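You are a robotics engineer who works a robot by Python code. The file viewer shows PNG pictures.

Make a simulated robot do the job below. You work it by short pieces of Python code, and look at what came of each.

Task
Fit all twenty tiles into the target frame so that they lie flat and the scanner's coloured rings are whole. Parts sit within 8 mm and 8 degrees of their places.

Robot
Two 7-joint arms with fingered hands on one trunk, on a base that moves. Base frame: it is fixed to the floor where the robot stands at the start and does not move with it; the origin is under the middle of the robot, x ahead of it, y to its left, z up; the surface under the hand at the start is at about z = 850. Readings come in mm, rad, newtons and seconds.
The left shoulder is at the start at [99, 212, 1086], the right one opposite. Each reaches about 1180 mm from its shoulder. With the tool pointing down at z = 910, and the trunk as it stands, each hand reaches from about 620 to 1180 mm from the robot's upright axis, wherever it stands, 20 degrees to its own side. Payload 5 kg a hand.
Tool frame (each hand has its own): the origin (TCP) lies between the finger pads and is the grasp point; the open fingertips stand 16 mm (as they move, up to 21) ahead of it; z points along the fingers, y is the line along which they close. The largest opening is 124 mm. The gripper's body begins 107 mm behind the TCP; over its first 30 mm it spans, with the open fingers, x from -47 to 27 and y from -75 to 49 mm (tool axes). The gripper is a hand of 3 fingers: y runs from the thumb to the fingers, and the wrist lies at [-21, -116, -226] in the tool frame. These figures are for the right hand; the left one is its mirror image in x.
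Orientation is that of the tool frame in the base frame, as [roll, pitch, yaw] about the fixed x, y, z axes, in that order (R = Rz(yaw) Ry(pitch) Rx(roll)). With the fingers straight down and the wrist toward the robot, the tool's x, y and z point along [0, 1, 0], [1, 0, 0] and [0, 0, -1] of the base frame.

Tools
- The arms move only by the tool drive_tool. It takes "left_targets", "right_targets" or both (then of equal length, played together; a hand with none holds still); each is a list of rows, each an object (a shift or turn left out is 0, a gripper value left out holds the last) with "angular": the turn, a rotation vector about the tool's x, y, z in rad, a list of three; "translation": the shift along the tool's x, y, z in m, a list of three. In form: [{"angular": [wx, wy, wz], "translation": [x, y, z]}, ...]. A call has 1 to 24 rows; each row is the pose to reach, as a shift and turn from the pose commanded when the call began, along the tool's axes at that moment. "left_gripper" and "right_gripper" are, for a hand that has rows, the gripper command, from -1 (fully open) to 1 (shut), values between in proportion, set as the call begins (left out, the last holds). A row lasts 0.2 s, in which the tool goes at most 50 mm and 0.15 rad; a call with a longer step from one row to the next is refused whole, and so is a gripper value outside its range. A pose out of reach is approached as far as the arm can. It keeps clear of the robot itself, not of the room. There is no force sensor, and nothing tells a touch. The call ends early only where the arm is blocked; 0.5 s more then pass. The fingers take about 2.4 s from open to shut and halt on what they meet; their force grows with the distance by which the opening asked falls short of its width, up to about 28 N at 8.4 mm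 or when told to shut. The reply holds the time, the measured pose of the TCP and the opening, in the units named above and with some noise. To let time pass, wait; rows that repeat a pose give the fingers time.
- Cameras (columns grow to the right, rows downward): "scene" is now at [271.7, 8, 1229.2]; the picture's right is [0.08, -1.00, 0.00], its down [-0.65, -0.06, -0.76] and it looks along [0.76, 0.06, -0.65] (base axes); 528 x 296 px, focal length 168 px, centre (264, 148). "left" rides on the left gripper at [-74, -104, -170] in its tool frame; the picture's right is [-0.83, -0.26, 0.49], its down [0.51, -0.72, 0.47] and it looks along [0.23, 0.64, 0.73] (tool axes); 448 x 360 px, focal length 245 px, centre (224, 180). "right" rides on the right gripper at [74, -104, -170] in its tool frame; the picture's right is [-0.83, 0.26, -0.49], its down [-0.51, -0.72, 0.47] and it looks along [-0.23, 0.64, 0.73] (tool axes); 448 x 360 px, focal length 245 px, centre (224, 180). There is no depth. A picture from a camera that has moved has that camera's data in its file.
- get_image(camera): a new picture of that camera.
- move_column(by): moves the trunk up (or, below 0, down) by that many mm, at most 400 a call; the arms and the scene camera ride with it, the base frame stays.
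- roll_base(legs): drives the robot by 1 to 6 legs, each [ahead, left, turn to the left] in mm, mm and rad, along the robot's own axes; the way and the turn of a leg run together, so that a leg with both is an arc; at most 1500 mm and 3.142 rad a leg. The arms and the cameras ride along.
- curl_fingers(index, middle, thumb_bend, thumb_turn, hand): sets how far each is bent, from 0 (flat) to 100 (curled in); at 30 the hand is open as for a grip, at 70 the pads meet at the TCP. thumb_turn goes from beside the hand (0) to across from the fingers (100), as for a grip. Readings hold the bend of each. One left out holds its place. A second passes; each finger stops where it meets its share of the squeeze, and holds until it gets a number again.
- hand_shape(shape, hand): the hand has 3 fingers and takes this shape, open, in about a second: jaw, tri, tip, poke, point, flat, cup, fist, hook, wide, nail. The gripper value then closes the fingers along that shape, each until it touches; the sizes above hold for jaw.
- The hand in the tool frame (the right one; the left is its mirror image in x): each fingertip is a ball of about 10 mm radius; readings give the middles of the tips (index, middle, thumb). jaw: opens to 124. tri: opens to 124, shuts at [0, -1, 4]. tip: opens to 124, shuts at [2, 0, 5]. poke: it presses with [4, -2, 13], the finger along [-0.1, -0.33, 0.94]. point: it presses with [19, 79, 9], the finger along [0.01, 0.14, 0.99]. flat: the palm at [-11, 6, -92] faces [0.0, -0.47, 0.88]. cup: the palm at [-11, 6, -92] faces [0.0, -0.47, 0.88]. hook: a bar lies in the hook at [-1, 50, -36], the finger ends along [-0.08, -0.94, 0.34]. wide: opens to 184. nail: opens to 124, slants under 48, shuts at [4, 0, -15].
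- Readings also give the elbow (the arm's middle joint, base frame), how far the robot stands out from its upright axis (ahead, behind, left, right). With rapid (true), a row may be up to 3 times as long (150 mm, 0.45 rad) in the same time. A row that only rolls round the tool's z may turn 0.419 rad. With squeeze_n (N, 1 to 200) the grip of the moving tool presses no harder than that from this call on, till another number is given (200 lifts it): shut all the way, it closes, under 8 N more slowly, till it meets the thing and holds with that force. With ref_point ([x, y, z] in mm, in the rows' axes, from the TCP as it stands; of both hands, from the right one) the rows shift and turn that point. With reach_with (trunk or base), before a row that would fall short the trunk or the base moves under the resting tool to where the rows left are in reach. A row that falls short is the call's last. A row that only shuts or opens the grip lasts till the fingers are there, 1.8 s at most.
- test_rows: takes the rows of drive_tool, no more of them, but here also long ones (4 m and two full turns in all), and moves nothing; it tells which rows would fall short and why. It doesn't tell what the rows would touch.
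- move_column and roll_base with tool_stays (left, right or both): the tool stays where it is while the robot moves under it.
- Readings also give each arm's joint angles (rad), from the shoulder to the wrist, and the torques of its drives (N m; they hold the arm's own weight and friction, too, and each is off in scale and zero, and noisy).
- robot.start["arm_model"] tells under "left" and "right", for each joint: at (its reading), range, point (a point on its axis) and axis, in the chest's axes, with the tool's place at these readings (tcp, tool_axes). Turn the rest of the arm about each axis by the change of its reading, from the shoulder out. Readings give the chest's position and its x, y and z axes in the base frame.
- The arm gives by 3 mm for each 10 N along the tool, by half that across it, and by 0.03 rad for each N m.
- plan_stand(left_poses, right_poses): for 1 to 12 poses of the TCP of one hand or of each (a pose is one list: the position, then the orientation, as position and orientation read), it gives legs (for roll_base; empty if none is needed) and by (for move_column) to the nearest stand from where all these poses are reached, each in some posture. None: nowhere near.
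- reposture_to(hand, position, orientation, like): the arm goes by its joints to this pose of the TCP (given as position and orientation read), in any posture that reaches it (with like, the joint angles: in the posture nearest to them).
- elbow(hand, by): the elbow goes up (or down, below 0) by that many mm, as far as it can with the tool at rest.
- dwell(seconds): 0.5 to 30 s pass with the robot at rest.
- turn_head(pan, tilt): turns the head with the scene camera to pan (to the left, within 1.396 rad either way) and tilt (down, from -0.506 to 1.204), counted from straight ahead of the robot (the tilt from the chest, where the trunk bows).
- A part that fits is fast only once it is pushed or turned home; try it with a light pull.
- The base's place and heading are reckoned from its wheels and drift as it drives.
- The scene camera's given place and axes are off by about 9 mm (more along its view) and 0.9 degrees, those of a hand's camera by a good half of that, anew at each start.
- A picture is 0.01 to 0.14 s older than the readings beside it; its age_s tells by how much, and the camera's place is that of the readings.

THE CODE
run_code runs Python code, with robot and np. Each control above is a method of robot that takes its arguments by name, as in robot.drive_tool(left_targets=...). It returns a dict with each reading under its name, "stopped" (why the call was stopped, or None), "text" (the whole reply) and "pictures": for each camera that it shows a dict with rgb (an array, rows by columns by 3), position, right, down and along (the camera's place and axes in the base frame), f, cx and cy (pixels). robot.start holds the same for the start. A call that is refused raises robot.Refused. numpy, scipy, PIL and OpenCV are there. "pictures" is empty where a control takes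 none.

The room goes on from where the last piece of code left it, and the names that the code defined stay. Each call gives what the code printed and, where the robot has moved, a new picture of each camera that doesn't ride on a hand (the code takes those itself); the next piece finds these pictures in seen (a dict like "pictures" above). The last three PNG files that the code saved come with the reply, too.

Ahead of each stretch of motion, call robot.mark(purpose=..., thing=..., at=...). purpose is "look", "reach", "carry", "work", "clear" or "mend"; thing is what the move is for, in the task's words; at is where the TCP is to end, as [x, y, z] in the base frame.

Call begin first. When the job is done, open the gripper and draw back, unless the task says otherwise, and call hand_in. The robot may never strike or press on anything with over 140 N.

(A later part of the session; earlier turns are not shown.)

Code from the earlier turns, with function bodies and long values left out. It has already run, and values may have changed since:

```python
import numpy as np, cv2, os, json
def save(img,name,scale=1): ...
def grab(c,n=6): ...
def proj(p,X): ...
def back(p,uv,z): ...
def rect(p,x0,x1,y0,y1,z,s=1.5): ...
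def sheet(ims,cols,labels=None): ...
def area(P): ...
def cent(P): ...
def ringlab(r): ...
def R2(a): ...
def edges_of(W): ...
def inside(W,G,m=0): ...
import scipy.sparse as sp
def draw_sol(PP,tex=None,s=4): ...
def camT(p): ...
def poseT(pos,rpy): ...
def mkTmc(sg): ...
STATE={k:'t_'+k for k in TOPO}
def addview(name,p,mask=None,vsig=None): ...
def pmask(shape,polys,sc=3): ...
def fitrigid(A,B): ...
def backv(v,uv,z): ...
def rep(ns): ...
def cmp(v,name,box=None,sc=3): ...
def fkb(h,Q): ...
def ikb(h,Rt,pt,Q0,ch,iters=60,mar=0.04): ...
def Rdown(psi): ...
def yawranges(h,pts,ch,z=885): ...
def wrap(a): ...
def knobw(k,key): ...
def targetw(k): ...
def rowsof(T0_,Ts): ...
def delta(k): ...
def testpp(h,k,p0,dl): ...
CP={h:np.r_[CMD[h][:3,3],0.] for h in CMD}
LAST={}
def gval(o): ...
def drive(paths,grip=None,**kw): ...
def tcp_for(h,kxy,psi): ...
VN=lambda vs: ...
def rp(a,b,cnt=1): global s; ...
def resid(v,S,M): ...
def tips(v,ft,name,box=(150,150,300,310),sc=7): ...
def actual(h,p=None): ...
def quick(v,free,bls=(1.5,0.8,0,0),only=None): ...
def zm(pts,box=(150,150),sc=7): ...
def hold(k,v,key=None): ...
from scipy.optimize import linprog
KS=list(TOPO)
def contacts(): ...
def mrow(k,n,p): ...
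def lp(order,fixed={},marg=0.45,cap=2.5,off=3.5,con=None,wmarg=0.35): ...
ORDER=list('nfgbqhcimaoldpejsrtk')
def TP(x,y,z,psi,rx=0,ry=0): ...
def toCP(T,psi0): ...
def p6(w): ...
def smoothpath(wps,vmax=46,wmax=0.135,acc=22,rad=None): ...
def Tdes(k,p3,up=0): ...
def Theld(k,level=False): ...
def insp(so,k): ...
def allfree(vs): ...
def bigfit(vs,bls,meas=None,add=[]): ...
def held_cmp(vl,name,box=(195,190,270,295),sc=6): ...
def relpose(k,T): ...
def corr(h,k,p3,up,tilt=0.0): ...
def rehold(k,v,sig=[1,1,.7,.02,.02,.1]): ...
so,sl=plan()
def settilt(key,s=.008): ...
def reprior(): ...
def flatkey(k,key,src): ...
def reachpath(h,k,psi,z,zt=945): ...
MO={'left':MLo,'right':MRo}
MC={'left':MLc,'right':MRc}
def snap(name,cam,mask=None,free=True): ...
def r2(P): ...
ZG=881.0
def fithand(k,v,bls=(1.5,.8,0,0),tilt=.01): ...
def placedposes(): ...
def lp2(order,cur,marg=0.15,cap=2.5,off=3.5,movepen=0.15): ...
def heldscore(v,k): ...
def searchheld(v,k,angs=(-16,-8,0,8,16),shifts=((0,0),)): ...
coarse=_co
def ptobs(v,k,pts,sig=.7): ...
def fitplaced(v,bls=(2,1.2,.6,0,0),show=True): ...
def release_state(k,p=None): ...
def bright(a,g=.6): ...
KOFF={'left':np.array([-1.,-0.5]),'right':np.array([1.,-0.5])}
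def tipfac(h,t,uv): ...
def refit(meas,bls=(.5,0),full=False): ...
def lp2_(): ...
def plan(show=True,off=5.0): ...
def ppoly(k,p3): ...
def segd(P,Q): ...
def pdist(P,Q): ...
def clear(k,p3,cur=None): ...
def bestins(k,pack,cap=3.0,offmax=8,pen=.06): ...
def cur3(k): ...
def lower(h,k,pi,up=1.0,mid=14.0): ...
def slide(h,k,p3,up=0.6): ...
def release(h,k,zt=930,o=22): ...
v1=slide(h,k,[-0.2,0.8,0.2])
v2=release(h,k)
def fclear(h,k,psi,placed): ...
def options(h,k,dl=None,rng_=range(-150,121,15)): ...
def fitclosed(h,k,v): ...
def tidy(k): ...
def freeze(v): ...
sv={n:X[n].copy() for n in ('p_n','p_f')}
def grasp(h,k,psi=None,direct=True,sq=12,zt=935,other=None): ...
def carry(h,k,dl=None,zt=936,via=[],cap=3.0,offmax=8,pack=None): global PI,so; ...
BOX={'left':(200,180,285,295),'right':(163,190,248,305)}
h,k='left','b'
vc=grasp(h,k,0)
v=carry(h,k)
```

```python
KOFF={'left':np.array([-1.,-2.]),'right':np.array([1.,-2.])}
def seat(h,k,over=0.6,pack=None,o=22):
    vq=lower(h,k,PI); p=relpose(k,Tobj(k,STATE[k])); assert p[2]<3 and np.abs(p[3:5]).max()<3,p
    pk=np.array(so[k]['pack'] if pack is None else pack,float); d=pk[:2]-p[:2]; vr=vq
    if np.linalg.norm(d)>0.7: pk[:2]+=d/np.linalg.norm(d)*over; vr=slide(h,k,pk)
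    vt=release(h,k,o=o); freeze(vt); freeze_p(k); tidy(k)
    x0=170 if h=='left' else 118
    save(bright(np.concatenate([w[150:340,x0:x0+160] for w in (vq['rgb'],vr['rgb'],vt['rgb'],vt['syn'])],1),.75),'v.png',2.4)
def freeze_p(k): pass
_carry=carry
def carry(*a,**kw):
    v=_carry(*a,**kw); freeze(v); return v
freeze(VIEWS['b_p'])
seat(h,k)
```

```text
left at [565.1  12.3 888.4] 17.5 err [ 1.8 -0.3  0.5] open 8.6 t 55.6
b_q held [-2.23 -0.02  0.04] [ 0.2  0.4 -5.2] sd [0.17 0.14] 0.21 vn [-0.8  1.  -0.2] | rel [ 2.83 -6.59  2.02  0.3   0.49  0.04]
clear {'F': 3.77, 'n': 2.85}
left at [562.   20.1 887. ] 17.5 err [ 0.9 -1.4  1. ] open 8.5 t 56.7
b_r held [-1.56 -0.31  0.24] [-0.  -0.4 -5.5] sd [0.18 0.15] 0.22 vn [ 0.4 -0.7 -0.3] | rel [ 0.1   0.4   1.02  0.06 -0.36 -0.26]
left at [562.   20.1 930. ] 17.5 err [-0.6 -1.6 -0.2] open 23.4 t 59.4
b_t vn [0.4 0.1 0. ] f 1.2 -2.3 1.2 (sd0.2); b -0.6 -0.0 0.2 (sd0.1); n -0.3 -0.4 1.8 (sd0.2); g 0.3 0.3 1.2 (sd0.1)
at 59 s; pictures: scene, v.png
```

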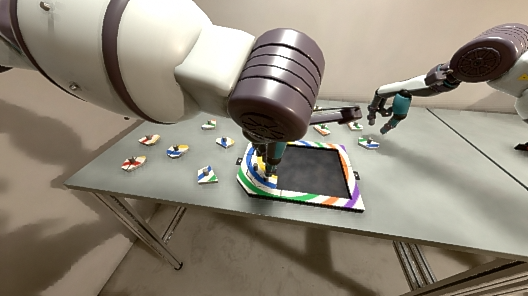

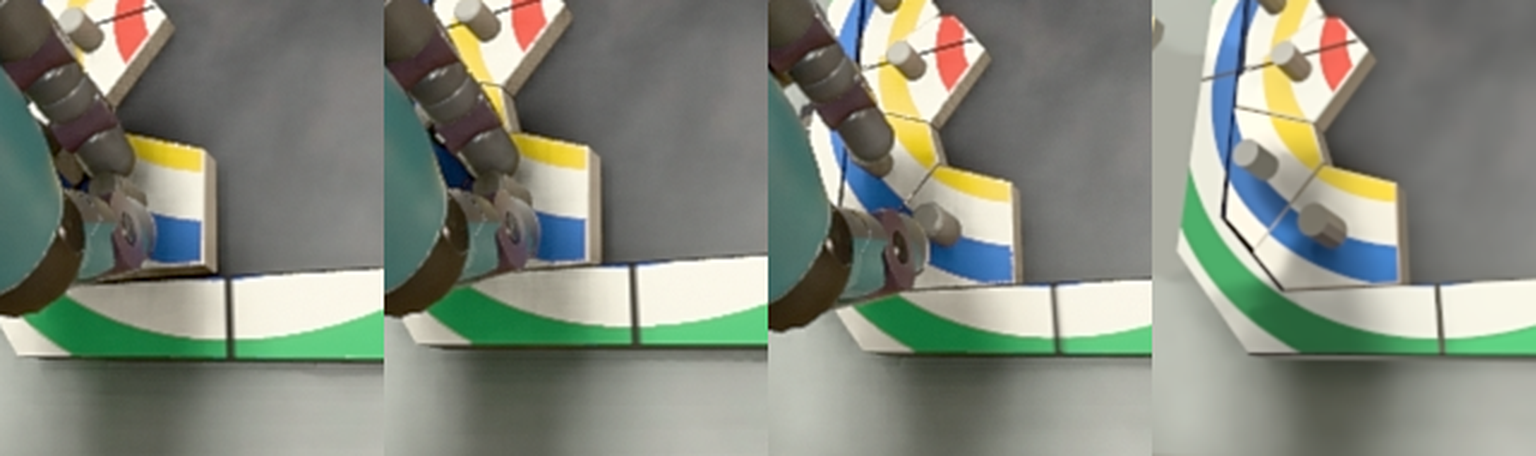

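```python
h,k='left','q'
options(h,k,rng_=range(45,91,15))
vc=grasp(h,k,60); v=carry(h,k); print(LAST[h+'_fingertips'],LAST['left_elbow'])
held_cmp([vc,v],'c2.png',box=BOX[h],sc=4)
```

```text
q left turn -117: 45>-72(13) 60>-57(15) 75>-42(12) 90>-27(10)
left at [707.1 442.  881. ] 60.0 err [ 0.7 -0.1  0.2] open 28.0 t 62.9
knob in tool [-2.2 -1.7 17.9] vn [ 0.4  0.6 -0.1]
left at [707.1 442.  881. ] 60.0 err [ 0.7 -0.   0.4] open 8.4 t 64.6
[[-3.2, 12.0, 5.0], [12.1, -4.3, -64.6], [0.0, -15.7, 3.0]]
search [(239, np.float64(-4.3)), (238, np.float64(-5.0)), (237, np.float64(-4.8))]
held [-0.48  0.55 -0.  ] [ 0.  -0.  -4.7] sd [0.17 0.18] 0.65 knob [-2.6 -2.4 17.9]
plan q [-0.64  1.28 -0.  ] [ 1.05 -3.94] | q2.5 h2.2 c1.9 i2.5 m2.5 a1.9 o2.5 l2.5 d2.5 p2.5 e1.9 j2.5 s1.9 r2.5 t2.5 k2.2
entry [ 0.9 -4.7  0. ] {'b': 3.71, 'n': 4.81, 'g': 3.73}
left at [612.8  -8.4 903.6] -52.4 err [ 0.6 -1.4  0.5] open 8.3 t 69.3
q_p held [-0.5   0.52 -0.18] [ 0.2 -0.3 -4.7] sd [0.21 0.16] 0.51 vn [-0.8  1.8 -0.3] | rel [ 2.24 -7.03 16.04 -0.05 -0.17  0.28]
[[-3.2, 12.0, 5.0], [11.6, -3.1, -71.2], [0.0, -15.7, 3.0]] [455.2, 526.5, 1152.5]
at 69 s; pictures: scene, c2.png
```

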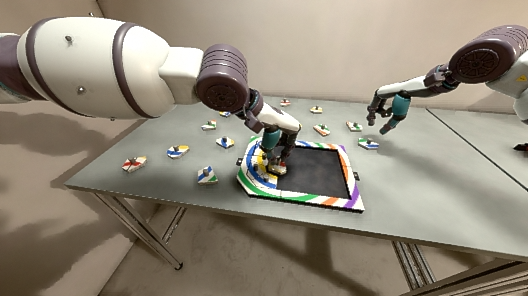

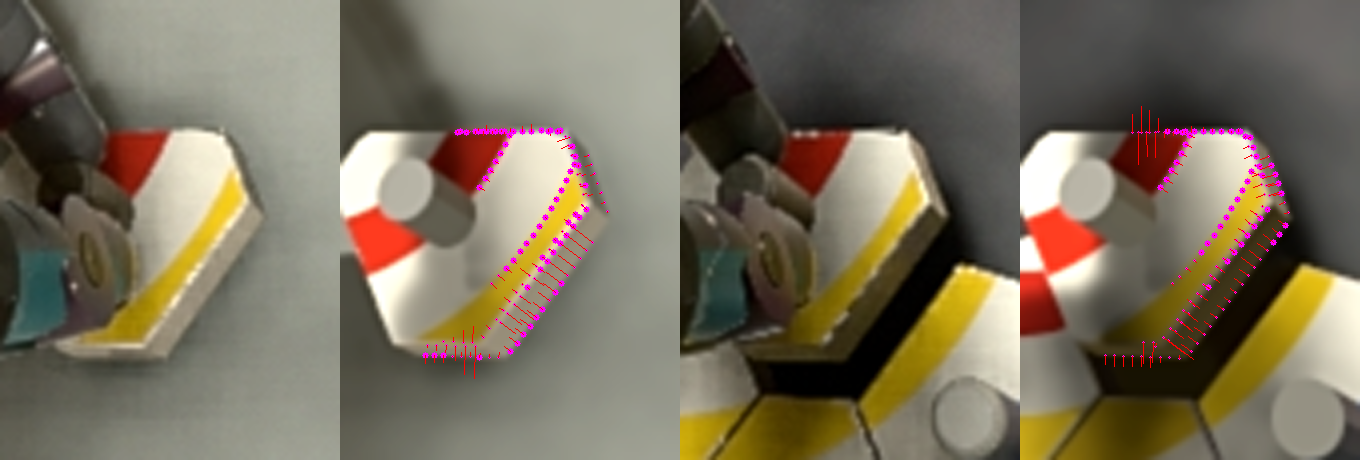

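```python
seat(h,k)
def sync(v):
    for j,s_ in v['inst'].items():
        if s_.startswith('p_'+j+'_'): X['p_'+j][:]=X[s_]
def status(): print(' '.join(f"{j}({q[0]:.1f},{q[1]:.1f},{np.degrees(q[2]/30):.1f})" for j,q in placedposes().items()))
refit([VIEWS[n] for n in ('b_g','b_p','b_t','q_g','q_p','q_t')],(0,0)); sync(VIEWS['q_t']); status()
print([ (n,X['vn_'+n][:3].round(1).tolist()) for n in ('q_g','q_p','q_t')])
options('left','h',rng_=range(15,76,15))
```

```text
left at [611.6  -5.9 888.6] -52.7 err [ 0.7 -0.9 -0.1] open 8.7 t 70.6
q_q held [-0.76  0.4  -0.2 ] [ 0.3  0.3 -4.8] sd [0.22 0.15] 0.53 vn [-1.2  0.2 -0.4] | rel [-0.27 -4.92  0.85 -0.    0.47 -0.33]
clear {'b': 2.66, 'n': 4.55, 'g': 4.29}
left at [611.7   0.9 888.3] -52.4 err [ 0.4 -0.6  0.9] open 8.8 t 71.6
q_r held [-0.98 -0.35 -0.13] [-0.1  0.3 -3.5] sd [0.22 0.15] 0.51 vn [-0.2  1.5  1.1] | rel [-0.09  0.34  1.43 -0.37  0.36  1.42]
left at [611.7   0.9 930. ] -52.4 err [-0.  -0.4  1.3] open 24.3 t 74.3
q_t vn [-0.5  1.5  0.6] f 1.5 -2.5 1.8 (sd0.6); b -0.5 0.2 -0.0 (sd0.1); n -0.4 0.3 0.2 (sd0.1); g 0.9 0.3 1.6 (sd0.2); q -0.2 0.8 0.2 (sd0.1)
0.26 calL [1.1 3.4 3.7] calR [-1.6 -3.9  0.2] zt [852.3] pF [650.25  -30.491  -0.069] gap [0.36 1.01] fh [16.8  5.4] th [10.9]
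f(1.5,-2.3,2.1) b(-0.5,0.2,-0.0) n(-0.2,0.5,0.2) g(0.8,0.3,1.4) q(-0.5,0.9,0.5)
[('q_g', [-0.2, 0.6, 0.1]), ('q_p', [-0.2, 1.0, -0.5]), ('q_t', [0.2, 0.7, 0.4])]
h left turn -72: 15>-57(19) 30>-42(24) 45>-27(30) 60>-12(31) 75>3(25)
at 74 s; pictures: scene, v.png
```

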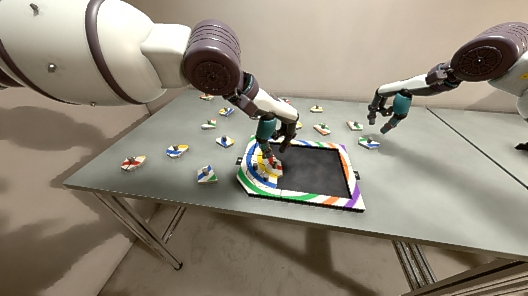

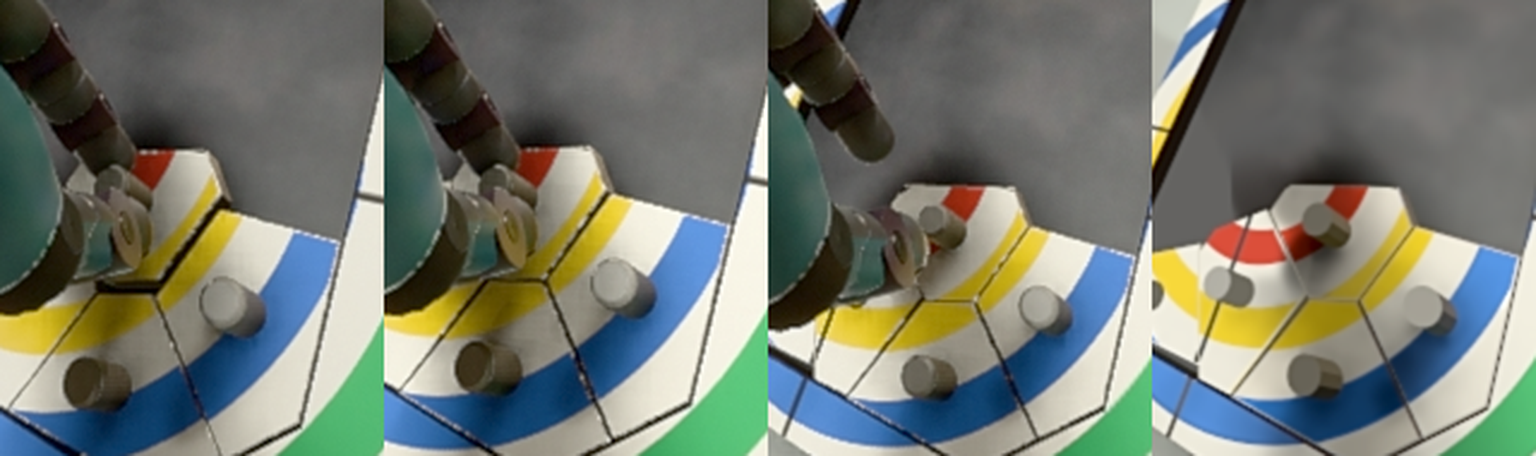

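```python
h,k='left','h'
vc=grasp(h,k,35); v=carry(h,k); print(LAST[h+'_fingertips'],LAST['left_elbow'])
held_cmp([vc,v],'c2.png',box=BOX[h],sc=4)
```

```text
left at [936.7 227.9 881. ] 35.0 err [-1.2  0.1  0.1] open 28.6 t 77.9
knob in tool [-1.5 -2.3 17.3] vn [ 0.6 -1.2  0.2]
left at [936.7 227.9 881. ] 35.0 err [-1.3  0.   0.4] open 11.2 t 79.6
[[-2.2, 14.0, 5.3], [11.9, -5.8, -63.5], [1.4, -14.0, 3.5]]
search [(185, np.float64(-6.4)), (180, np.float64(-6.8)), (158, np.float64(-7.2))]
held [ 1.93 -0.98 -0.  ] [ 0.   0.  -6.8] sd [0.2  0.19] 0.56 knob [-1.6  0.1 17.5]
plan h [-0.86  1.31 -0.  ] [ 1.91 -5.  ] | h2.1 c2.0 i2.5 m2.5 a2.0 o2.5 l2.5 d2.5 p2.5 e2.0 j2.5 s2.0 r2.5 t2.5 k2.4
entry [ 1.9 -6.2 -0. ] {'F': 2.89, 'b': 7.11, 'q': 2.91}
left at [559.4 -42.4 903.1] -30.7 err [-0.   0.1 -0. ] open 11.6 t 83.5
h_p held [ 1.59 -1.8  -0.27] [ 0.5  0.3 -3.5] sd [0.19 0.09] 0.35 vn [-0.7  0.4  0.3] | rel [ 0.91 -8.1  15.97  0.5   0.43  3.24]
[[-2.2, 14.0, 5.3], [12.7, -2.6, -70.0], [-0.5, -14.0, 2.8]] [491.2, 472.8, 1182.8]
at 84 s; pictures: scene, c2.png
```

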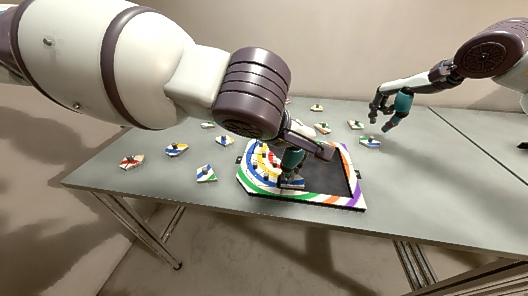

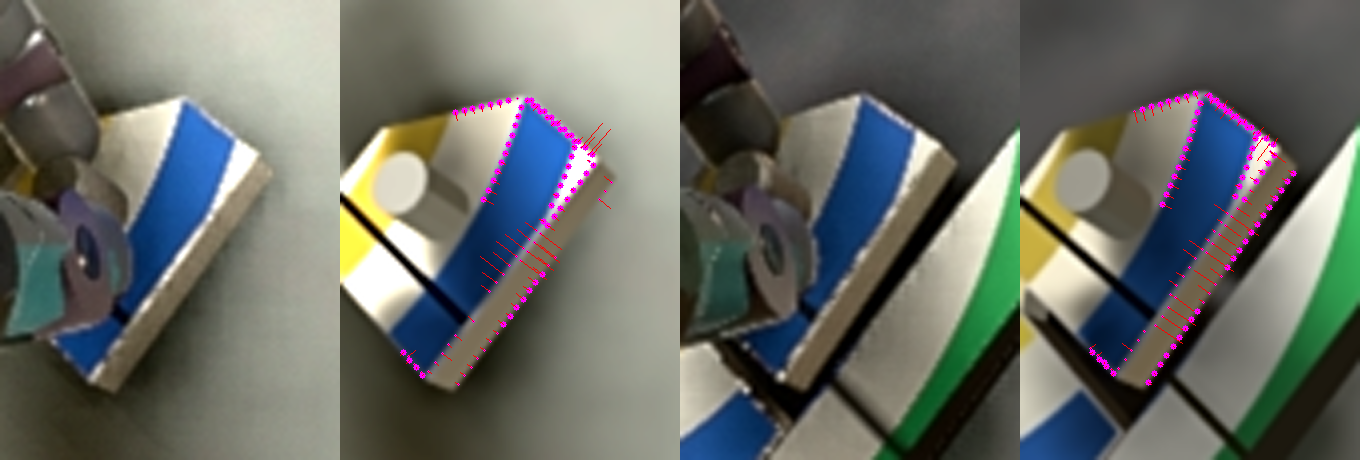

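```python
print(LAST['chest position'],LAST['trunk travel left (down, up)'],LAST['robot x, y, heading'],LAST['right_position'],LAST['right_orientation'],CP['right'],LAST['head pan, tilt'],LAST['left_joint angles'])
seat(h,k)
print(LAST['chest position'],LAST['right_position'])
options('left','c',rng_=range(-45,31,15))
```

```text
[86.0, 0.4, 1087.0] [-266.0, 298.0] [3.1, -1.5, -0.002] [767.8, -326.7, 934.3] [3.14, 0.001, 1.916] [ 767.183 -326.827  935.       0.349    0.       0.   ] [0.086, 0.71] [2.487, 0.651, -1.7, 2.372, 1.127, -1.223, 1.307]
left at [560.7 -40.9 888.2] -34.0 err [-0.6  0.9  0.3] open 11.7 t 84.6
h_q held [ 1.19 -1.79 -0.18] [ 0.3  0.8 -2.6] sd [0.24 0.1 ] 0.36 vn [ 0.3 -0.5 -0.2] | rel [ 2.37 -5.45  1.06  0.12  0.89  0.81]
clear {'F': 3.01, 'b': 6.71, 'q': 2.15}
left at [557.8 -33.4 887.7] -34.8 err [0.4 0.4 0.1] open 11.7 t 85.8
h_r held [ 1.36 -2.   -0.19] [ 0.1  0.6 -2.7] sd [0.24 0.11] 0.34 vn [-0.7 -0.7 -0.8] | rel [-0.2   1.5   0.53 -0.12  0.62  0.23]
left at [557.8 -33.4 930. ] -34.8 err [-0.  -1.2  0.8] open 22.5 t 88.4
h_t vn [-0.5 -0.4 -0.9] h 0.0 1.6 0.1 (sd0.1); b 0.4 1.4 -0.1 (sd0.1); n 0.2 1.0 0.3 (sd0.1); g 1.4 0.9 1.3 (sd0.5)
[85.4, 0.4, 1088.0] [767.9, -326.8, 934.2]
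c left turn -4: -45>-49(6) -30>-34(11) -15>-19(17) 0>-4(23) 15>11(26) 30>26(29)
at 88 s; pictures: scene, v.png
```

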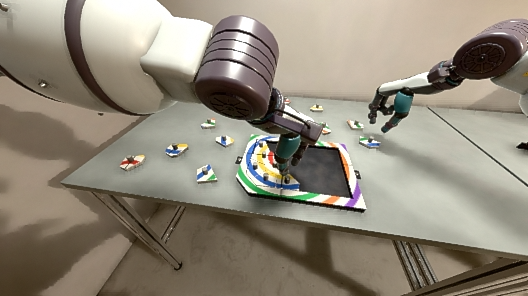

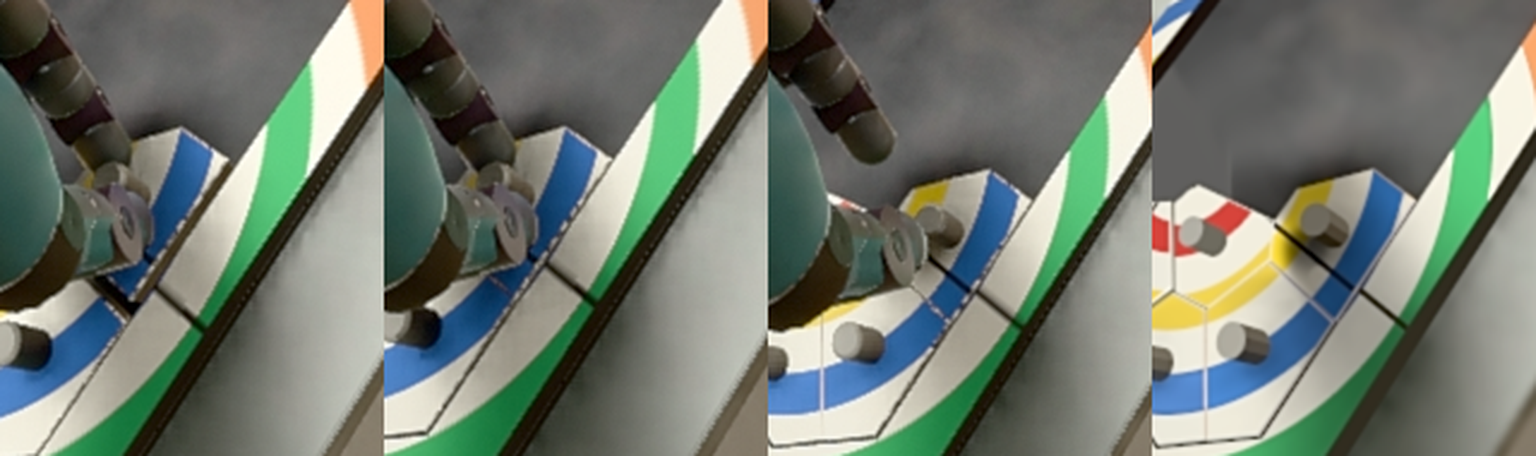

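```python
h,k='left','c'
vc=grasp(h,k,0); v=carry(h,k); print(LAST[h+'_fingertips'],LAST['left_elbow']); status()
held_cmp([vc,v],'c2.png',box=BOX[h],sc=4)
```

```text
left at [1048.2  120.6  881. ] 0.0 err [-2.3 -0.4  0.7] open 28.1 t 92.0
knob in tool [-0.2 -0.8 18.5] vn [-0.6  0.2  0.5]
left at [1048.2  120.6  881. ] 0.0 err [-2.3 -0.4  0.7] open 8.5 t 93.3
[[-2.5, 11.7, 5.2], [13.8, -5.8, -60.1], [0.1, -17.0, 3.1]]
search [(197, np.float64(-2.3)), (196, np.float64(-2.9)), (180, np.float64(-3.5))]
held [-1.12  0.05 -0.01] [ 0.  -0.  -2.4] sd [0.2  0.21] 0.46 knob [ 0.1 -1.8 18.6]
plan c [ 0.86 -1.55 -0.  ] [-1.08 -5.  ] | c1.2 i2.5 m2.5 a2.4 o2.5 l2.5 d2.2 p2.5 e1.4 j2.5 s1.7 r1.5 t2.5 k1.2
entry [-0.7 -9.4 -0. ] {'F': 1.68, 'f': 6.26, 'g': 1.71}
left at [707.   -5.4 904.2] -1.5 err [ 0.5  0.  -0.2] open 0.0 t 96.7
c_p held [1.53 1.69 0.12] [ 0.1  0.3 -6.5] sd [0.26 0.28] 0.54 vn [ 0.6 -0.1  0.7] | rel [ 1.45 -8.2  16.4   0.16  0.23 -4.01]
[[-4.6, 5.0, 5.2], [12.7, -3.4, -71.7], [-0.4, -8.7, 3.0]] [501.3, 446.7, 1187.5]
f(0.9,-2.4,0.8) h(0.0,1.6,0.1) b(0.4,1.4,-0.1) n(0.2,1.0,0.3) g(0.2,0.4,1.0) q(-0.9,1.0,1.1)
at 97 s; pictures: scene, c2.png
```

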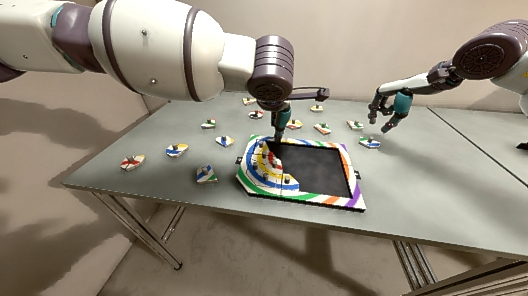

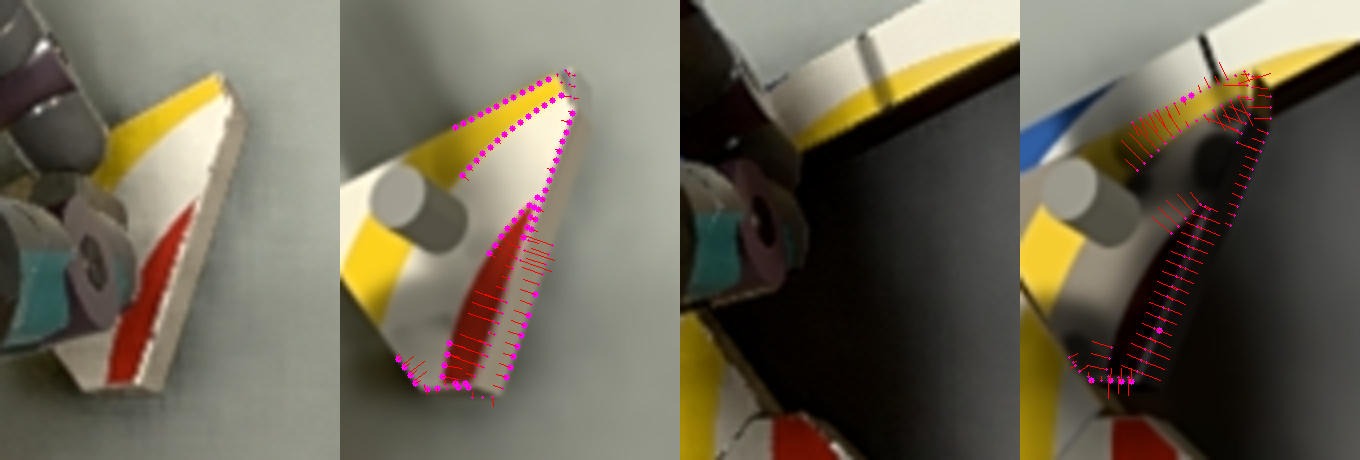

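```python
p=grab('scene',2); a=p['rgb'][85:125,215:295]; b=VIEWS['s2']['rgb'][85:125,215:295]
save(np.concatenate([a,b],0).astype(np.uint8),'v.png',12)
vs_=addview('s3',p); vs_['inst']['c']='t_c2'; setp('t_c2',X['t_c'].copy(),[50,50,3])
vs_['mask']=pmask((296,528),[[(0,0),(335,0),(335,102),(295,104),(290,140),(270,140),(262,95),(215,75),(180,105),(0,130)],[(420,0),(528,0),(528,160),(420,140),(378,138),(364,128),(364,85)]],1)
quick(vs_,['vn_s3'],(1,.5,0),only=[j for j in STATE if j!='c']); res=[]
for a in np.radians(np.arange(0,360,15)):
    X['t_c2'][:]=X['t_c']+[10,20,a]; o=coarse(vs_,['c'],7); res.append((round(o['c'][1],1),np.degrees(a),o['c'][0]))
res.sort(key=lambda x:x[0]); print(res[:4],X['t_c'])
e,a,sh=res[0]; X['t_c2'][:]=X['t_c']+[10,20,np.radians(a)]; c0=knobw('c','t_c2'); X['t_c2'][:2]+=backv(vs_,pr(vs_,ap(inv(Tcam(vs_)),c0))+sh,c0[2])[:2]-c0[:2]
quick(vs_,['t_c2'],(.8,.4,0,0)); print(X['t_c2'])
for kk in 'gbqhc':
    v=VIEWS[kk+'_g']; print(kk,ap(inv(Tmount(v)),knobw(kk,'t_'+kk)).round(1))
```

```text
[(np.float64(23.1), np.float64(0.0), array([-1.,  0.])), (np.float64(24.7), np.float64(14.999999999999998), array([-1.,  0.])), (np.float64(25.6), np.float64(345.0), array([-1.,  0.])), (np.float64(26.7), np.float64(29.999999999999996), array([-1.,  0.]))] [1048.884  119.738   -6.281]
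[1053.27   143.476   -6.353]
g [-0.8 -1.3 18.2]
b [-0.3  0.3 17.6]
q [-2.2 -0.7 17.6]
h [-1.5 -2.3 17.3]
c [-0.2 -0.8 18.5]
at 97 s; pictures: v.png
```

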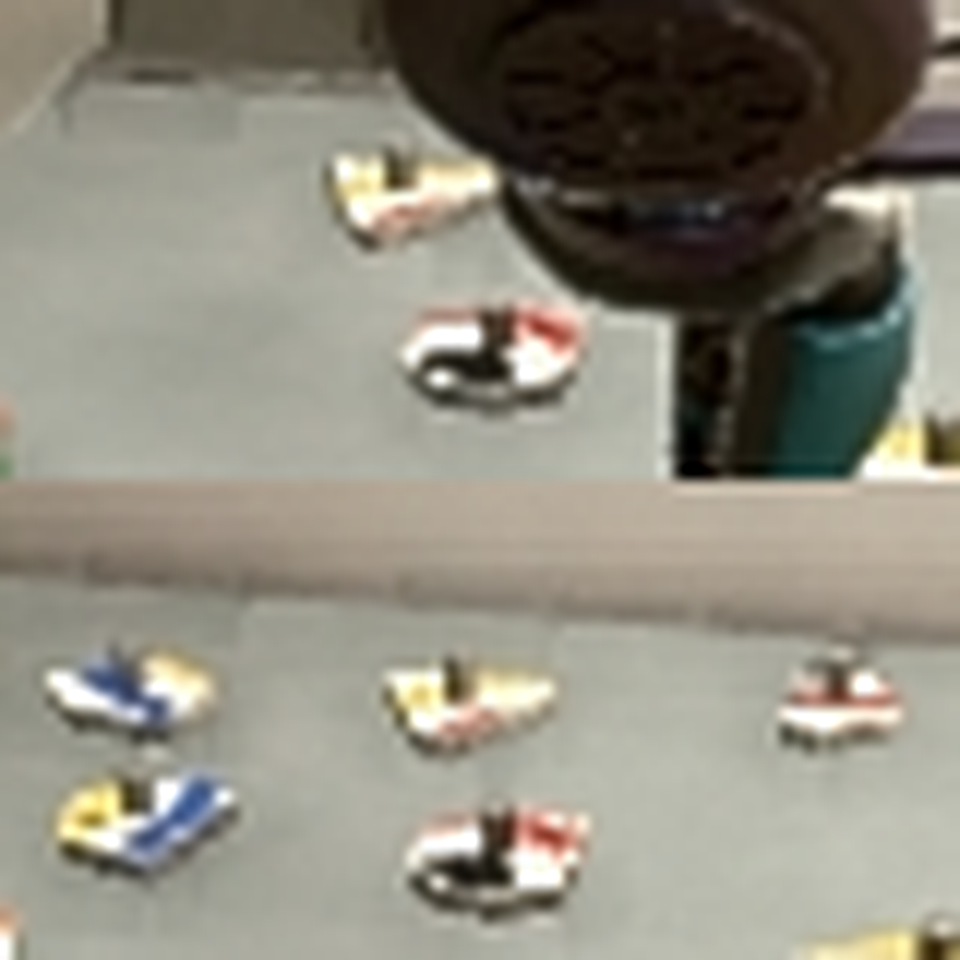

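```python
KOFF={'left':np.array([-2.2,-2.]),'right':np.array([2.0,-2.])}; ZG=880.3
for n in ('c_c','c_p'): VIEWS.pop(n)
v=VIEWS.pop('c_g'); VIEWS['c_g1']=v; v['name']='c_g1'; X['vn_c_g1']=X['vn_c_g'].copy(); PR['vn_c_g1']=PR['vn_c_g']
STATE['c']='t_c2'
def delta(k): return wrap(X['pF'][2]-X[STATE[k] if STATE[k][0]=='t' else TABLE[k]][2])
TABLE={k_:'t_'+k_ for k_ in TOPO}; TABLE['c']='t_c2'
h,k='left','c'
p=reachpath(h,k,0,922,zt=936); robot.mark(purpose='mend',thing='tile c',at=p[-1][:3].tolist())
drive({h:p},{h:gval(28)})
v=snap('c_h',h,MO[h]); quick(v,['vn_c_h'],(1.5,.8),only=[j for j in STATE if j!='c'])
o=coarse(v,['c'],10); c0=knobw('c','t_c2'); X['t_c2'][:2]+=backv(v,pr(v,ap(inv(Tcam(v)),c0))+o['c'][0],c0[2])[:2]-c0[:2]
quick(v,['t_c2','vn_c_h'],(2,1.2,.6,0,0)); print(o,X['t_c2'],X['vn_c_h'])
held_cmp([v],'c2.png',box=(200,190,300,310),sc=4)
```

```text
left at [1052.6  145.7  922. ] 0.0 err [-0.7 -2.1  0. ] open 27.4 t 99.6
{'c': (array([0., 3.]), np.float64(28.902795791625977))} [1050.595  143.593   -6.345] [-1.242 -0.071  0.086 -0.    -0.001 -0.001]
at 100 s; pictures: scene, c2.png
```

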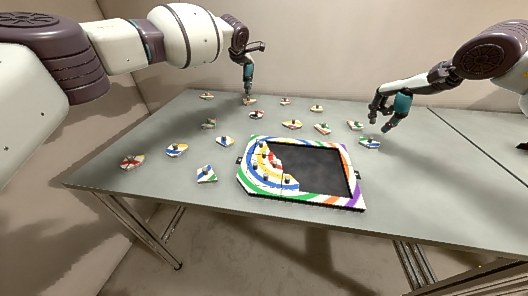

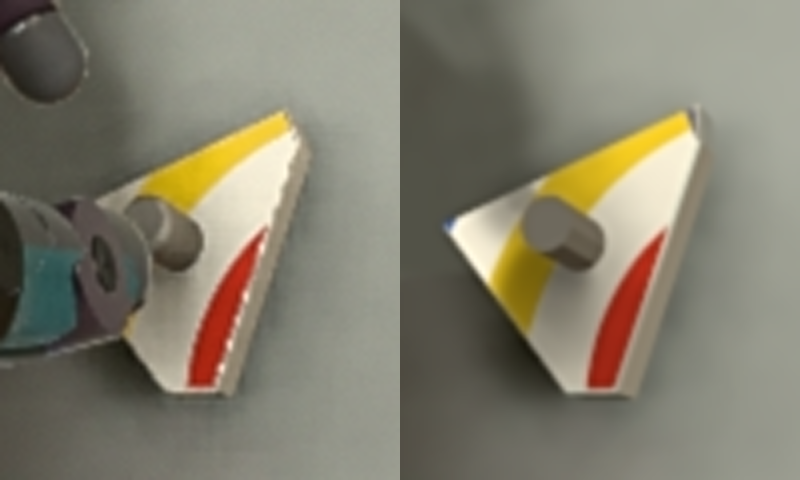

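```python
refit([VIEWS[n] for n in ('c_h','c_g1','h_g','h_p','h_t')],(0,0,0)); sync(VIEWS['h_t'])
def grasp(h,k,psi=None,sq=7,zt=935,other=None,bias=(0,0),purpose='reach'):
    psi=CP[h][3] if psi is None else np.radians(psi)
    xy=tcp_for(h,knobw(k,STATE[k]),psi)-np.array(bias); c=CP[h]
    robot.mark(purpose=purpose,thing='tile '+k,at=[xy[0],xy[1],ZG])
    if np.linalg.norm(c[:2]-xy)>15: p=smoothpath([c,np.r_[xy,max(zt,c[2]),psi],np.r_[xy,ZG,psi]],acc=(22,8),rad=[(45,25)])
    else: p=smoothpath([c,[*xy,908,psi],[*xy,ZG,psi]],acc=(20,9),rad=[(20,12)])
    drive({h:p,**(other or {})},{h:gval(28)})
    return pinch(h,k,sq)
def pinch(h,k,sq=7):
    v=snap(k+'_g',h,MO[h]); v['w']=.5; quick(v,['vn_'+k+'_g'],(2,1.2,.6,0))
    # the tile itself counts most
    setp('t_tmp',X[STATE[k]].copy(),[3,3,.1]); v['inst'][k]='t_tmp'; quick(v,['t_tmp'],(.6,0),only=[k]); o=ap(inv(Tmount(v)),knobw(k,'t_tmp')); v['inst'][k]=STATE[k]
    d=o[:2]-KOFF[h]; print('knob in tool',o.round(1),'vn',X['vn_'+k+'_g'][:3].round(1),'tile',(X['t_tmp']-X[STATE[k]]).round(2)); assert np.abs(d).max()<5
    g=CP[h].copy(); g[:2]+=Rdown(g[3])[:2,:2]@d; g[2]-=np.clip(o[2]-17.2,-1.5,1.5) if abs(o[2]-17.2)>.7 else 0
    dz=g[2]-CP[h][2]
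    if abs(d[0])>2.2: drive({h:g[None]})
    r=drive({h:np.array([g,g])},{h:1},squeeze_n=sq); print(r[h+'_fingertips'][::2])
    vc=snap(k+'_c',h,MC[h]); fitclosed(h,k,vc,d,dz); return vc
def fitclosed(h,k,v,d=(0,0),dz=0):
    n=v['name']; v['mask']=MC[h]; v['w']=.3; X['vn_'+n][:]=X['vn_'+k+'_g']+[d[0],d[1],-dz,0,0,0]
    vg_=VIEWS[k+'_g']; v['Tm']=vg_['Tm'].copy(); PR['vn_'+n]=(X['vn_'+n].copy(),np.array([.7,.7,.25+.3*abs(dz),.001,.001,.001]))
    if len(scene(v))>1: quick(v,['vn_'+n],(.8,0),only=[j for j in STATE if j!=k])
    hold(k,v); key=STATE[k]; PR[key][1][:5]=[2,2,.1,.004,.004]
    searchheld(v,k,(-7,0,7)); quick(v,[key],(.4,0,0),only=[k]); e,sd=ba([v],[key],1,cov=True); o=ap(Theld(k),np.r_[knob(k),0])
    print('held',X[key][:3].round(2),np.degrees(X[key][3:]).round(1),'sd',sd[key][:2].round(2),np.degrees(sd[key][5]).round(2),'knob',o.round(1))
    assert abs(o[0]-KOFF[h][0])<1.5 and abs(o[1]-KOFF[h][1])<3.5 and sd[key][5]<.025
e_=Tmount(VIEWS['c_h'])[:2,3]-CP[h][:2]; print(e_)
vc=grasp(h,k,0,bias=e_*.7,purpose='mend')
held_cmp([vc],'c2.png',box=BOX[h],sc=5)
```

```text
0.263 calL [0.9 3.3 3.8] calR [-1.6 -4.1  0.3] zt [852.5] pF [650.529 -30.296  -0.069] gap [0.37 1.04] fh [16.7  5.3] th [10.8]
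[ 0.125 -2.283]
left at [1050.1  147.8  880.3] 0.0 err [ 0.1 -0.3 -1.9] open 27.4 t 100.8
knob in tool [-3.7 -2.5 16.3] vn [-0.2 -0.9 -0.5] tile [ 0.11  0.05 -0.01]
left at [1049.6  146.3  881.2] 0.0 err [0.  0.1 0.2] open 11.7 t 101.6
[[-3.1, 16.8, 5.3], [-0.1, -16.3, 4.6]]
search [(223, np.float64(0.2)), (221, np.float64(-0.1)), (147, np.float64(-2.4))]
held [ 2.34  0.4  -0.  ] [-0.  -0.  -0.1] sd [0.21 0.21] 0.45 knob [-2.4  0.6 17.3]
at 102 s; pictures: scene, c2.png
```

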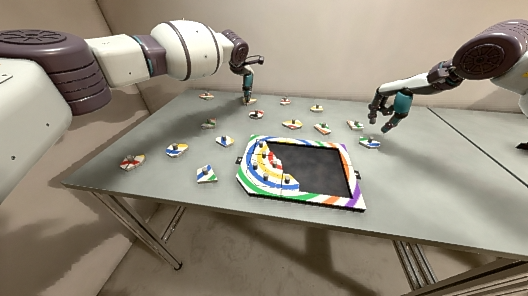

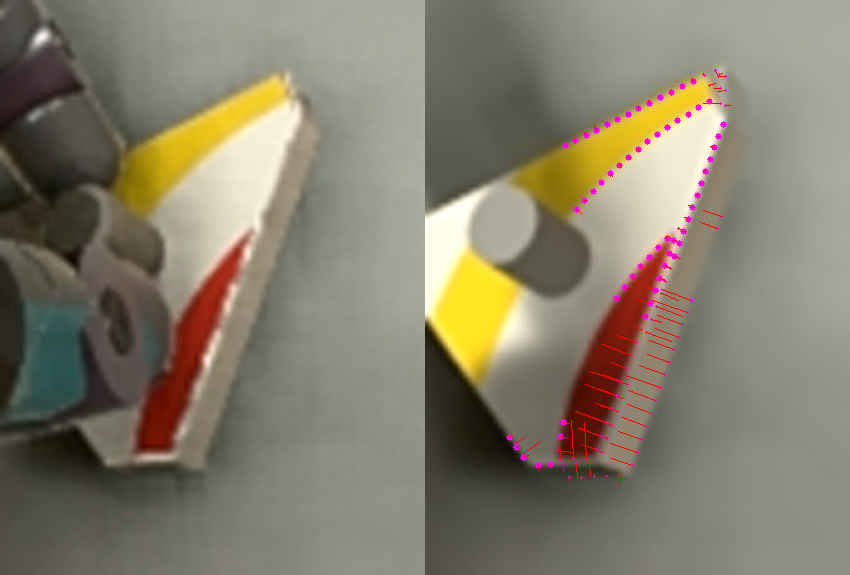

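```python
print(vert('B2'),vert('V3')); X['B2']-=2.3; PR['B2']=(X['B2'].copy(),np.array([2.]))
vcc=VIEWS.pop('c_c'); vs=list(VIEWS.values()); keyv=[v for v in vs if v['name'] in ('c_h','c_g','c_g1','m_h','n_p','n_t','left0','right0','f_p','g_h','g_h2','n_h')]
for it in range(3):
    for v in keyv: measure(v,0)
    ba(vs,['B2','V3','t_c','t_c2','t_j'],2)
print(vert('B2'),vert('V3')); VIEWS['c_c']=vcc; NRM.clear()
p=grab('left',1); print('change since the grip picture',np.abs(p['rgb']-vcc['rgb'])[190:280,190:280].mean()); vcc['rgb']=p['rgb']
quick(vcc,['h_c'],(.8,.4,0,0),only=['c']); print(X['h_c'],ap(Theld('c'),np.r_[knob('c'),0]))
def carry(h,k,dl=None,zt=936,via=[],cap=3.0,offmax=8,pack=None,wait=1):
    global so,PI
    so=plan(); dl=delta(k) if dl is None else dl
    if pack is not None: so[k]['pack']=np.array(pack,float)
    PI=bestins(k,so[k]['pack'],cap,offmax); print('entry',PI.round(1),clear(k,PI))
    goal=toCP(Tdes(k,PI,17)@inv(Theld(k,True)),CP[h][3]+dl); goal[4:]=0
    a=CP[h].copy(); a[2]=zt; b=goal.copy(); b[2]=zt; p=smoothpath([CP[h],a]+via+[b,goal],acc=(12,7),rad=[(28,45)]+[(80,80)]*len(via)+[(30,10)])
    t=robot.test_rows(**{h+'_targets':rowsof(TP(*CP[h]),[TP(*q) for q in p[np.unique(np.linspace(0,len(p)-1,20).round().astype(int))]])})['text']; assert t.startswith('every'),t
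    robot.mark(purpose='carry',thing='tile '+k,at=goal[:3].tolist())
    r=drive({h:np.r_[np.repeat(CP[h][None],wait,0),p]}); print(r[h+'_fingertips'][::2]); assert r[h+'_opening']>3
    v=snap(k+'_p',h,MC[h]); fithand(k,v,(2,1.4,.8,0,0)); freeze(v); return v
v=carry(h,k,pack=[0.8,1.2,0],offmax=14)
held_cmp([vcc,v],'c2.png',box=BOX[h],sc=4)
```

```text
[75.529 -3.178] [64.985  0.231]
[75.529 -2.486] [64.951  0.275]
change since the grip picture 12.195103
[ 2.326  0.421 -0.004  0.    -0.    -0.   ] [-2.35   0.558 17.309]
plan c [ 0.89 -1.68 -0.  ] [-1.06 -5.  ] | c1.2 i2.5 m2.5 a2.5 o2.5 l2.5 d2.2 p2.5 e1.4 j2.5 s1.7 r1.5 t2.5 k1.2
entry [ -1.6 -12.6  -0.1] {'F': 2.52, 'g': 2.24}
left at [703.7  -5.8 902.9] -0.7 err [ 1.3  0.  -1.3] open 10.4 t 105.3
[[-2.1, 16.7, 4.7], [0.3, -14.2, 3.1]]
c_p held [ 2.3   0.47 -0.07] [ 0.3 -0.  -3.2] sd [0.24 0.16] 0.38 vn [-0.6  1.1  0.2] | rel [ -0.59 -13.01  15.51   0.35  -0.1   -3.25]
at 105 s; pictures: scene, c2.png
```

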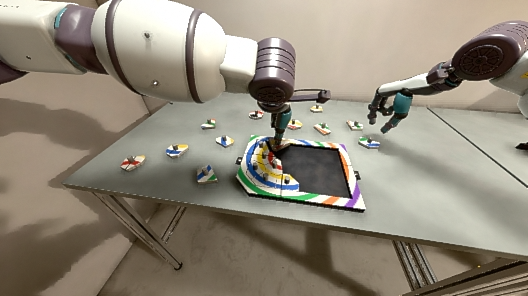

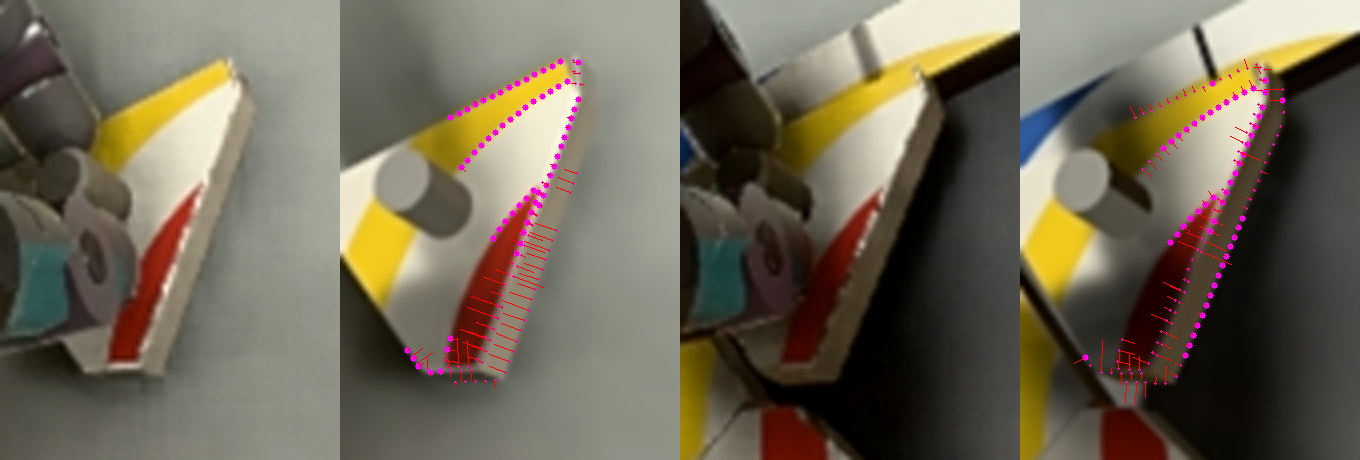

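```python
def lp2(order,cur,marg=0.15,cap=2.5,off=5,movepen=0.15,con=None):
    con=con or contacts(); N=len(KS); ix={k:i for i,k in enumerate(KS)}; pos={k:i for i,k in enumerate(order)}; nxt=[k for k in order if k not in cur][0]
    nv=12*N+2; A=[];B=[]
    def row(items,b):
        r=np.zeros(nv)
        for i,c in items: r[i:i+np.size(c)]+=c
        A.append(r);B.append(b)
    for a,b,n,p,g in con:
        ma,mb=mrow(a,n,p),(mrow(b,n,p) if b!='F' else None)
        it=[(3*ix[a],ma)]+([(3*ix[b],-mb)] if b!='F' else [])
        row(it+[(nv-1,-1)],g-marg)
        late=a if (b=='F' or pos[a]>pos[b]) else b
        if late in cur or late==nxt: continue
        row(it+[(3*N+2*ix[late],n if late==a else -n),(5*N+ix[late],1)],g)
    for k in KS:
        i=ix[k]
        if k not in cur: row([(6*N,1),(5*N+i,-1)],0)
        for sg in (1,-1):
            row([(3*i+2,sg),(6*N+1+i,-1)],0)
            for d in (0,1): row([(3*N+2*i+d,sg),(7*N+1+2*i+d,-1)],0)
            if k in cur:
                for d in range(3): row([(3*i+d,sg),(9*N+1+3*i+d,-1)],sg*cur[k][d])
    bd=[(-5,5),(-5,5),(-1.5,1.5)]*N+[(-off,off)]*(2*N)+[(None,cap)]*(N+1)+[(0,None)]*(6*N+1)
    c=np.zeros(nv); c[5*N:6*N]=-1; c[6*N]=-8; c[6*N+1:7*N+1]=.6; c[7*N+1:9*N+1]=.03; c[9*N+1:12*N+1]=movepen; c[-1]=100
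    o=linprog(c,sp.csr_matrix(np.array(A)),B,bounds=bd,method='highs'); x=o.x
    return o.fun,{k:dict(pack=x[3*ix[k]:3*ix[k]+3],ins=x[3*N+2*ix[k]:3*N+2*ix[k]+2],cl=x[5*N+ix[k]]) for k in KS},x[-1]
so=plan(); seat(h,k,pack=[0.7,1.2,0],over=.4)
options('left','i',rng_=range(-60,16,15))
```

```text
plan c [ 0.89  1.76 -0.  ] [-0. -0.] | c2.5 i2.5 m2.5 a2.0 o2.5 l2.5 d2.5 p2.5 e2.0 j2.5 s2.0 r2.5 t2.5 k2.4
left at [702.6  -5.6 888.4] 2.3 err [ 0.  -1.3 -0.4] open 10.4 t 106.5
c_q held [ 2.43  0.15 -0.02] [ 0.1 -0.4 -2.9] sd [0.25 0.17] 0.41 vn [ 0.1  0.2 -0.3] | rel [ -2.18 -13.4    0.79   0.17  -0.47   0.04]
clear {'F': 3.19, 'g': 3.03}
left at [706.5   9.2 888.2] 2.2 err [-0.3 -0.5  0.4] open 10.4 t 107.6
c_r held [ 2.32  0.09 -0.22] [ 0.2 -0.1 -3.1] sd [0.25 0.17] 0.42 vn [ 0.3 -0.3  0. ] | rel [ 0.76  1.52  1.48  0.21 -0.11 -0.16]
left at [706.5   9.2 930. ] 2.2 err [-0.  -0.4  0.6] open 21.6 t 110.4
c_t vn [-0.2  0.4 -0.3] f 0.2 0.1 -0.2 (sd0.2); c 0.8 0.8 0.6 (sd0.1); n 0.1 0.4 1.5 (sd0.5); g -0.3 0.6 0.9 (sd0.1); q -0.9 1.4 0.7 (sd0.1)
i left turn 32: -60>-28(24) -45>-13(19) -30>2(12) -15>17(7) 0>32(3) 15>47(3)
at 110 s; pictures: scene, v.png
```

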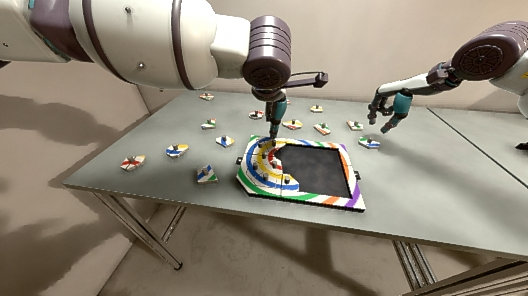

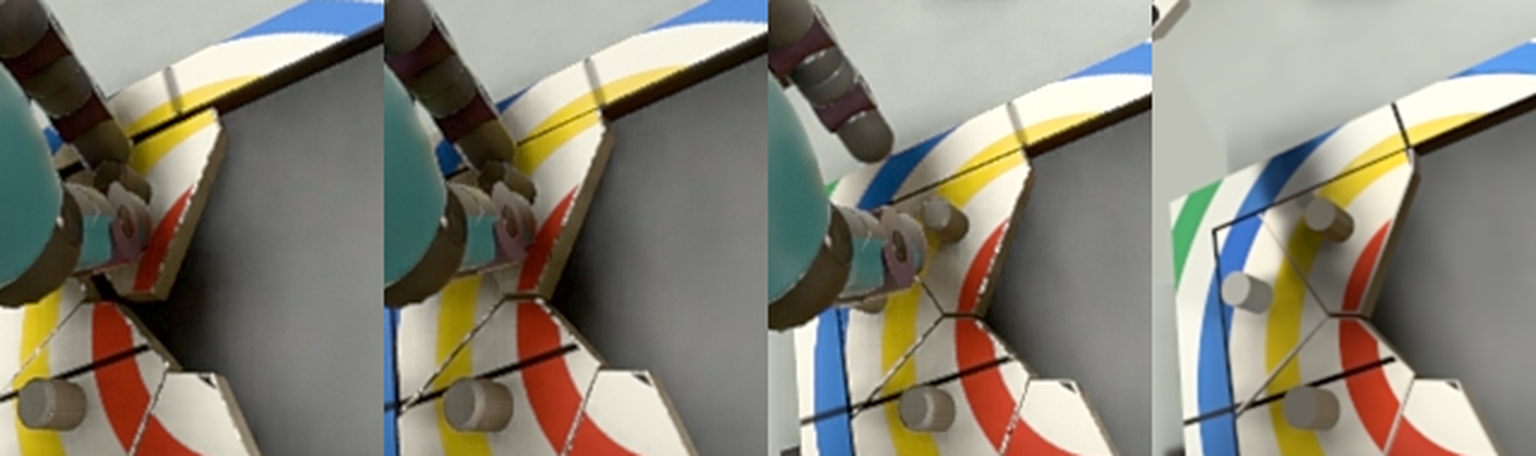

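```python
h,k='left','i'
vc=grasp(h,k,-40); v=carry(h,k)
held_cmp([vc,v],'c2.png',box=BOX[h],sc=4)
```

```text
left at [924.3  89.7 880.3] -40.0 err [-2.4 -1.5 -1.5] open 26.5 t 113.0
knob in tool [-0.1 -2.6 16.4] vn [ 0.1  0.4 -0.1] tile [0.1  0.26 0.01]
left at [925.2  91.8 881.1] -40.0 err [-0.3 -1.4  1. ] open 7.2 t 113.8
[[-3.0, 14.3, 6.4], [0.1, -18.1, 4.4]]
search [(365, np.float64(0.7)), (364, np.float64(0.2)), (348, np.float64(0.1))]
held [ 0.   -0.05 -0.01] [0.  0.  0.2] sd [0.12 0.1 ] 0.42 knob [-2.8 -2.  17.4]
plan i [ 1.47  2.13 -0.  ] [-0. -0.] | i2.5 m2.5 a2.0 o2.5 l2.5 d2.5 p2.5 e2.0 j2.5 s2.0 r2.5 t2.5 k2.4
entry [ 1.  -3.5  0. ] {'c': 3.66, 'g': 4.59, 'q': 3.82}
left at [675.6 -27.7 903. ] -8.4 err [ 0.3 -2.2  1.6] open 6.7 t 117.1
[[-3.2, 13.3, 5.4], [0.0, -16.9, 3.9]]
i_p held [-0.93 -1.12 -0.56] [ 1.4  1.1 -3.8] sd [0.18 0.09] 0.26 vn [-0.6 -0.6 -0.3] | rel [ 0.22 -6.28 16.25  1.38  0.98 -3.95]
at 117 s; pictures: scene, c2.png
```

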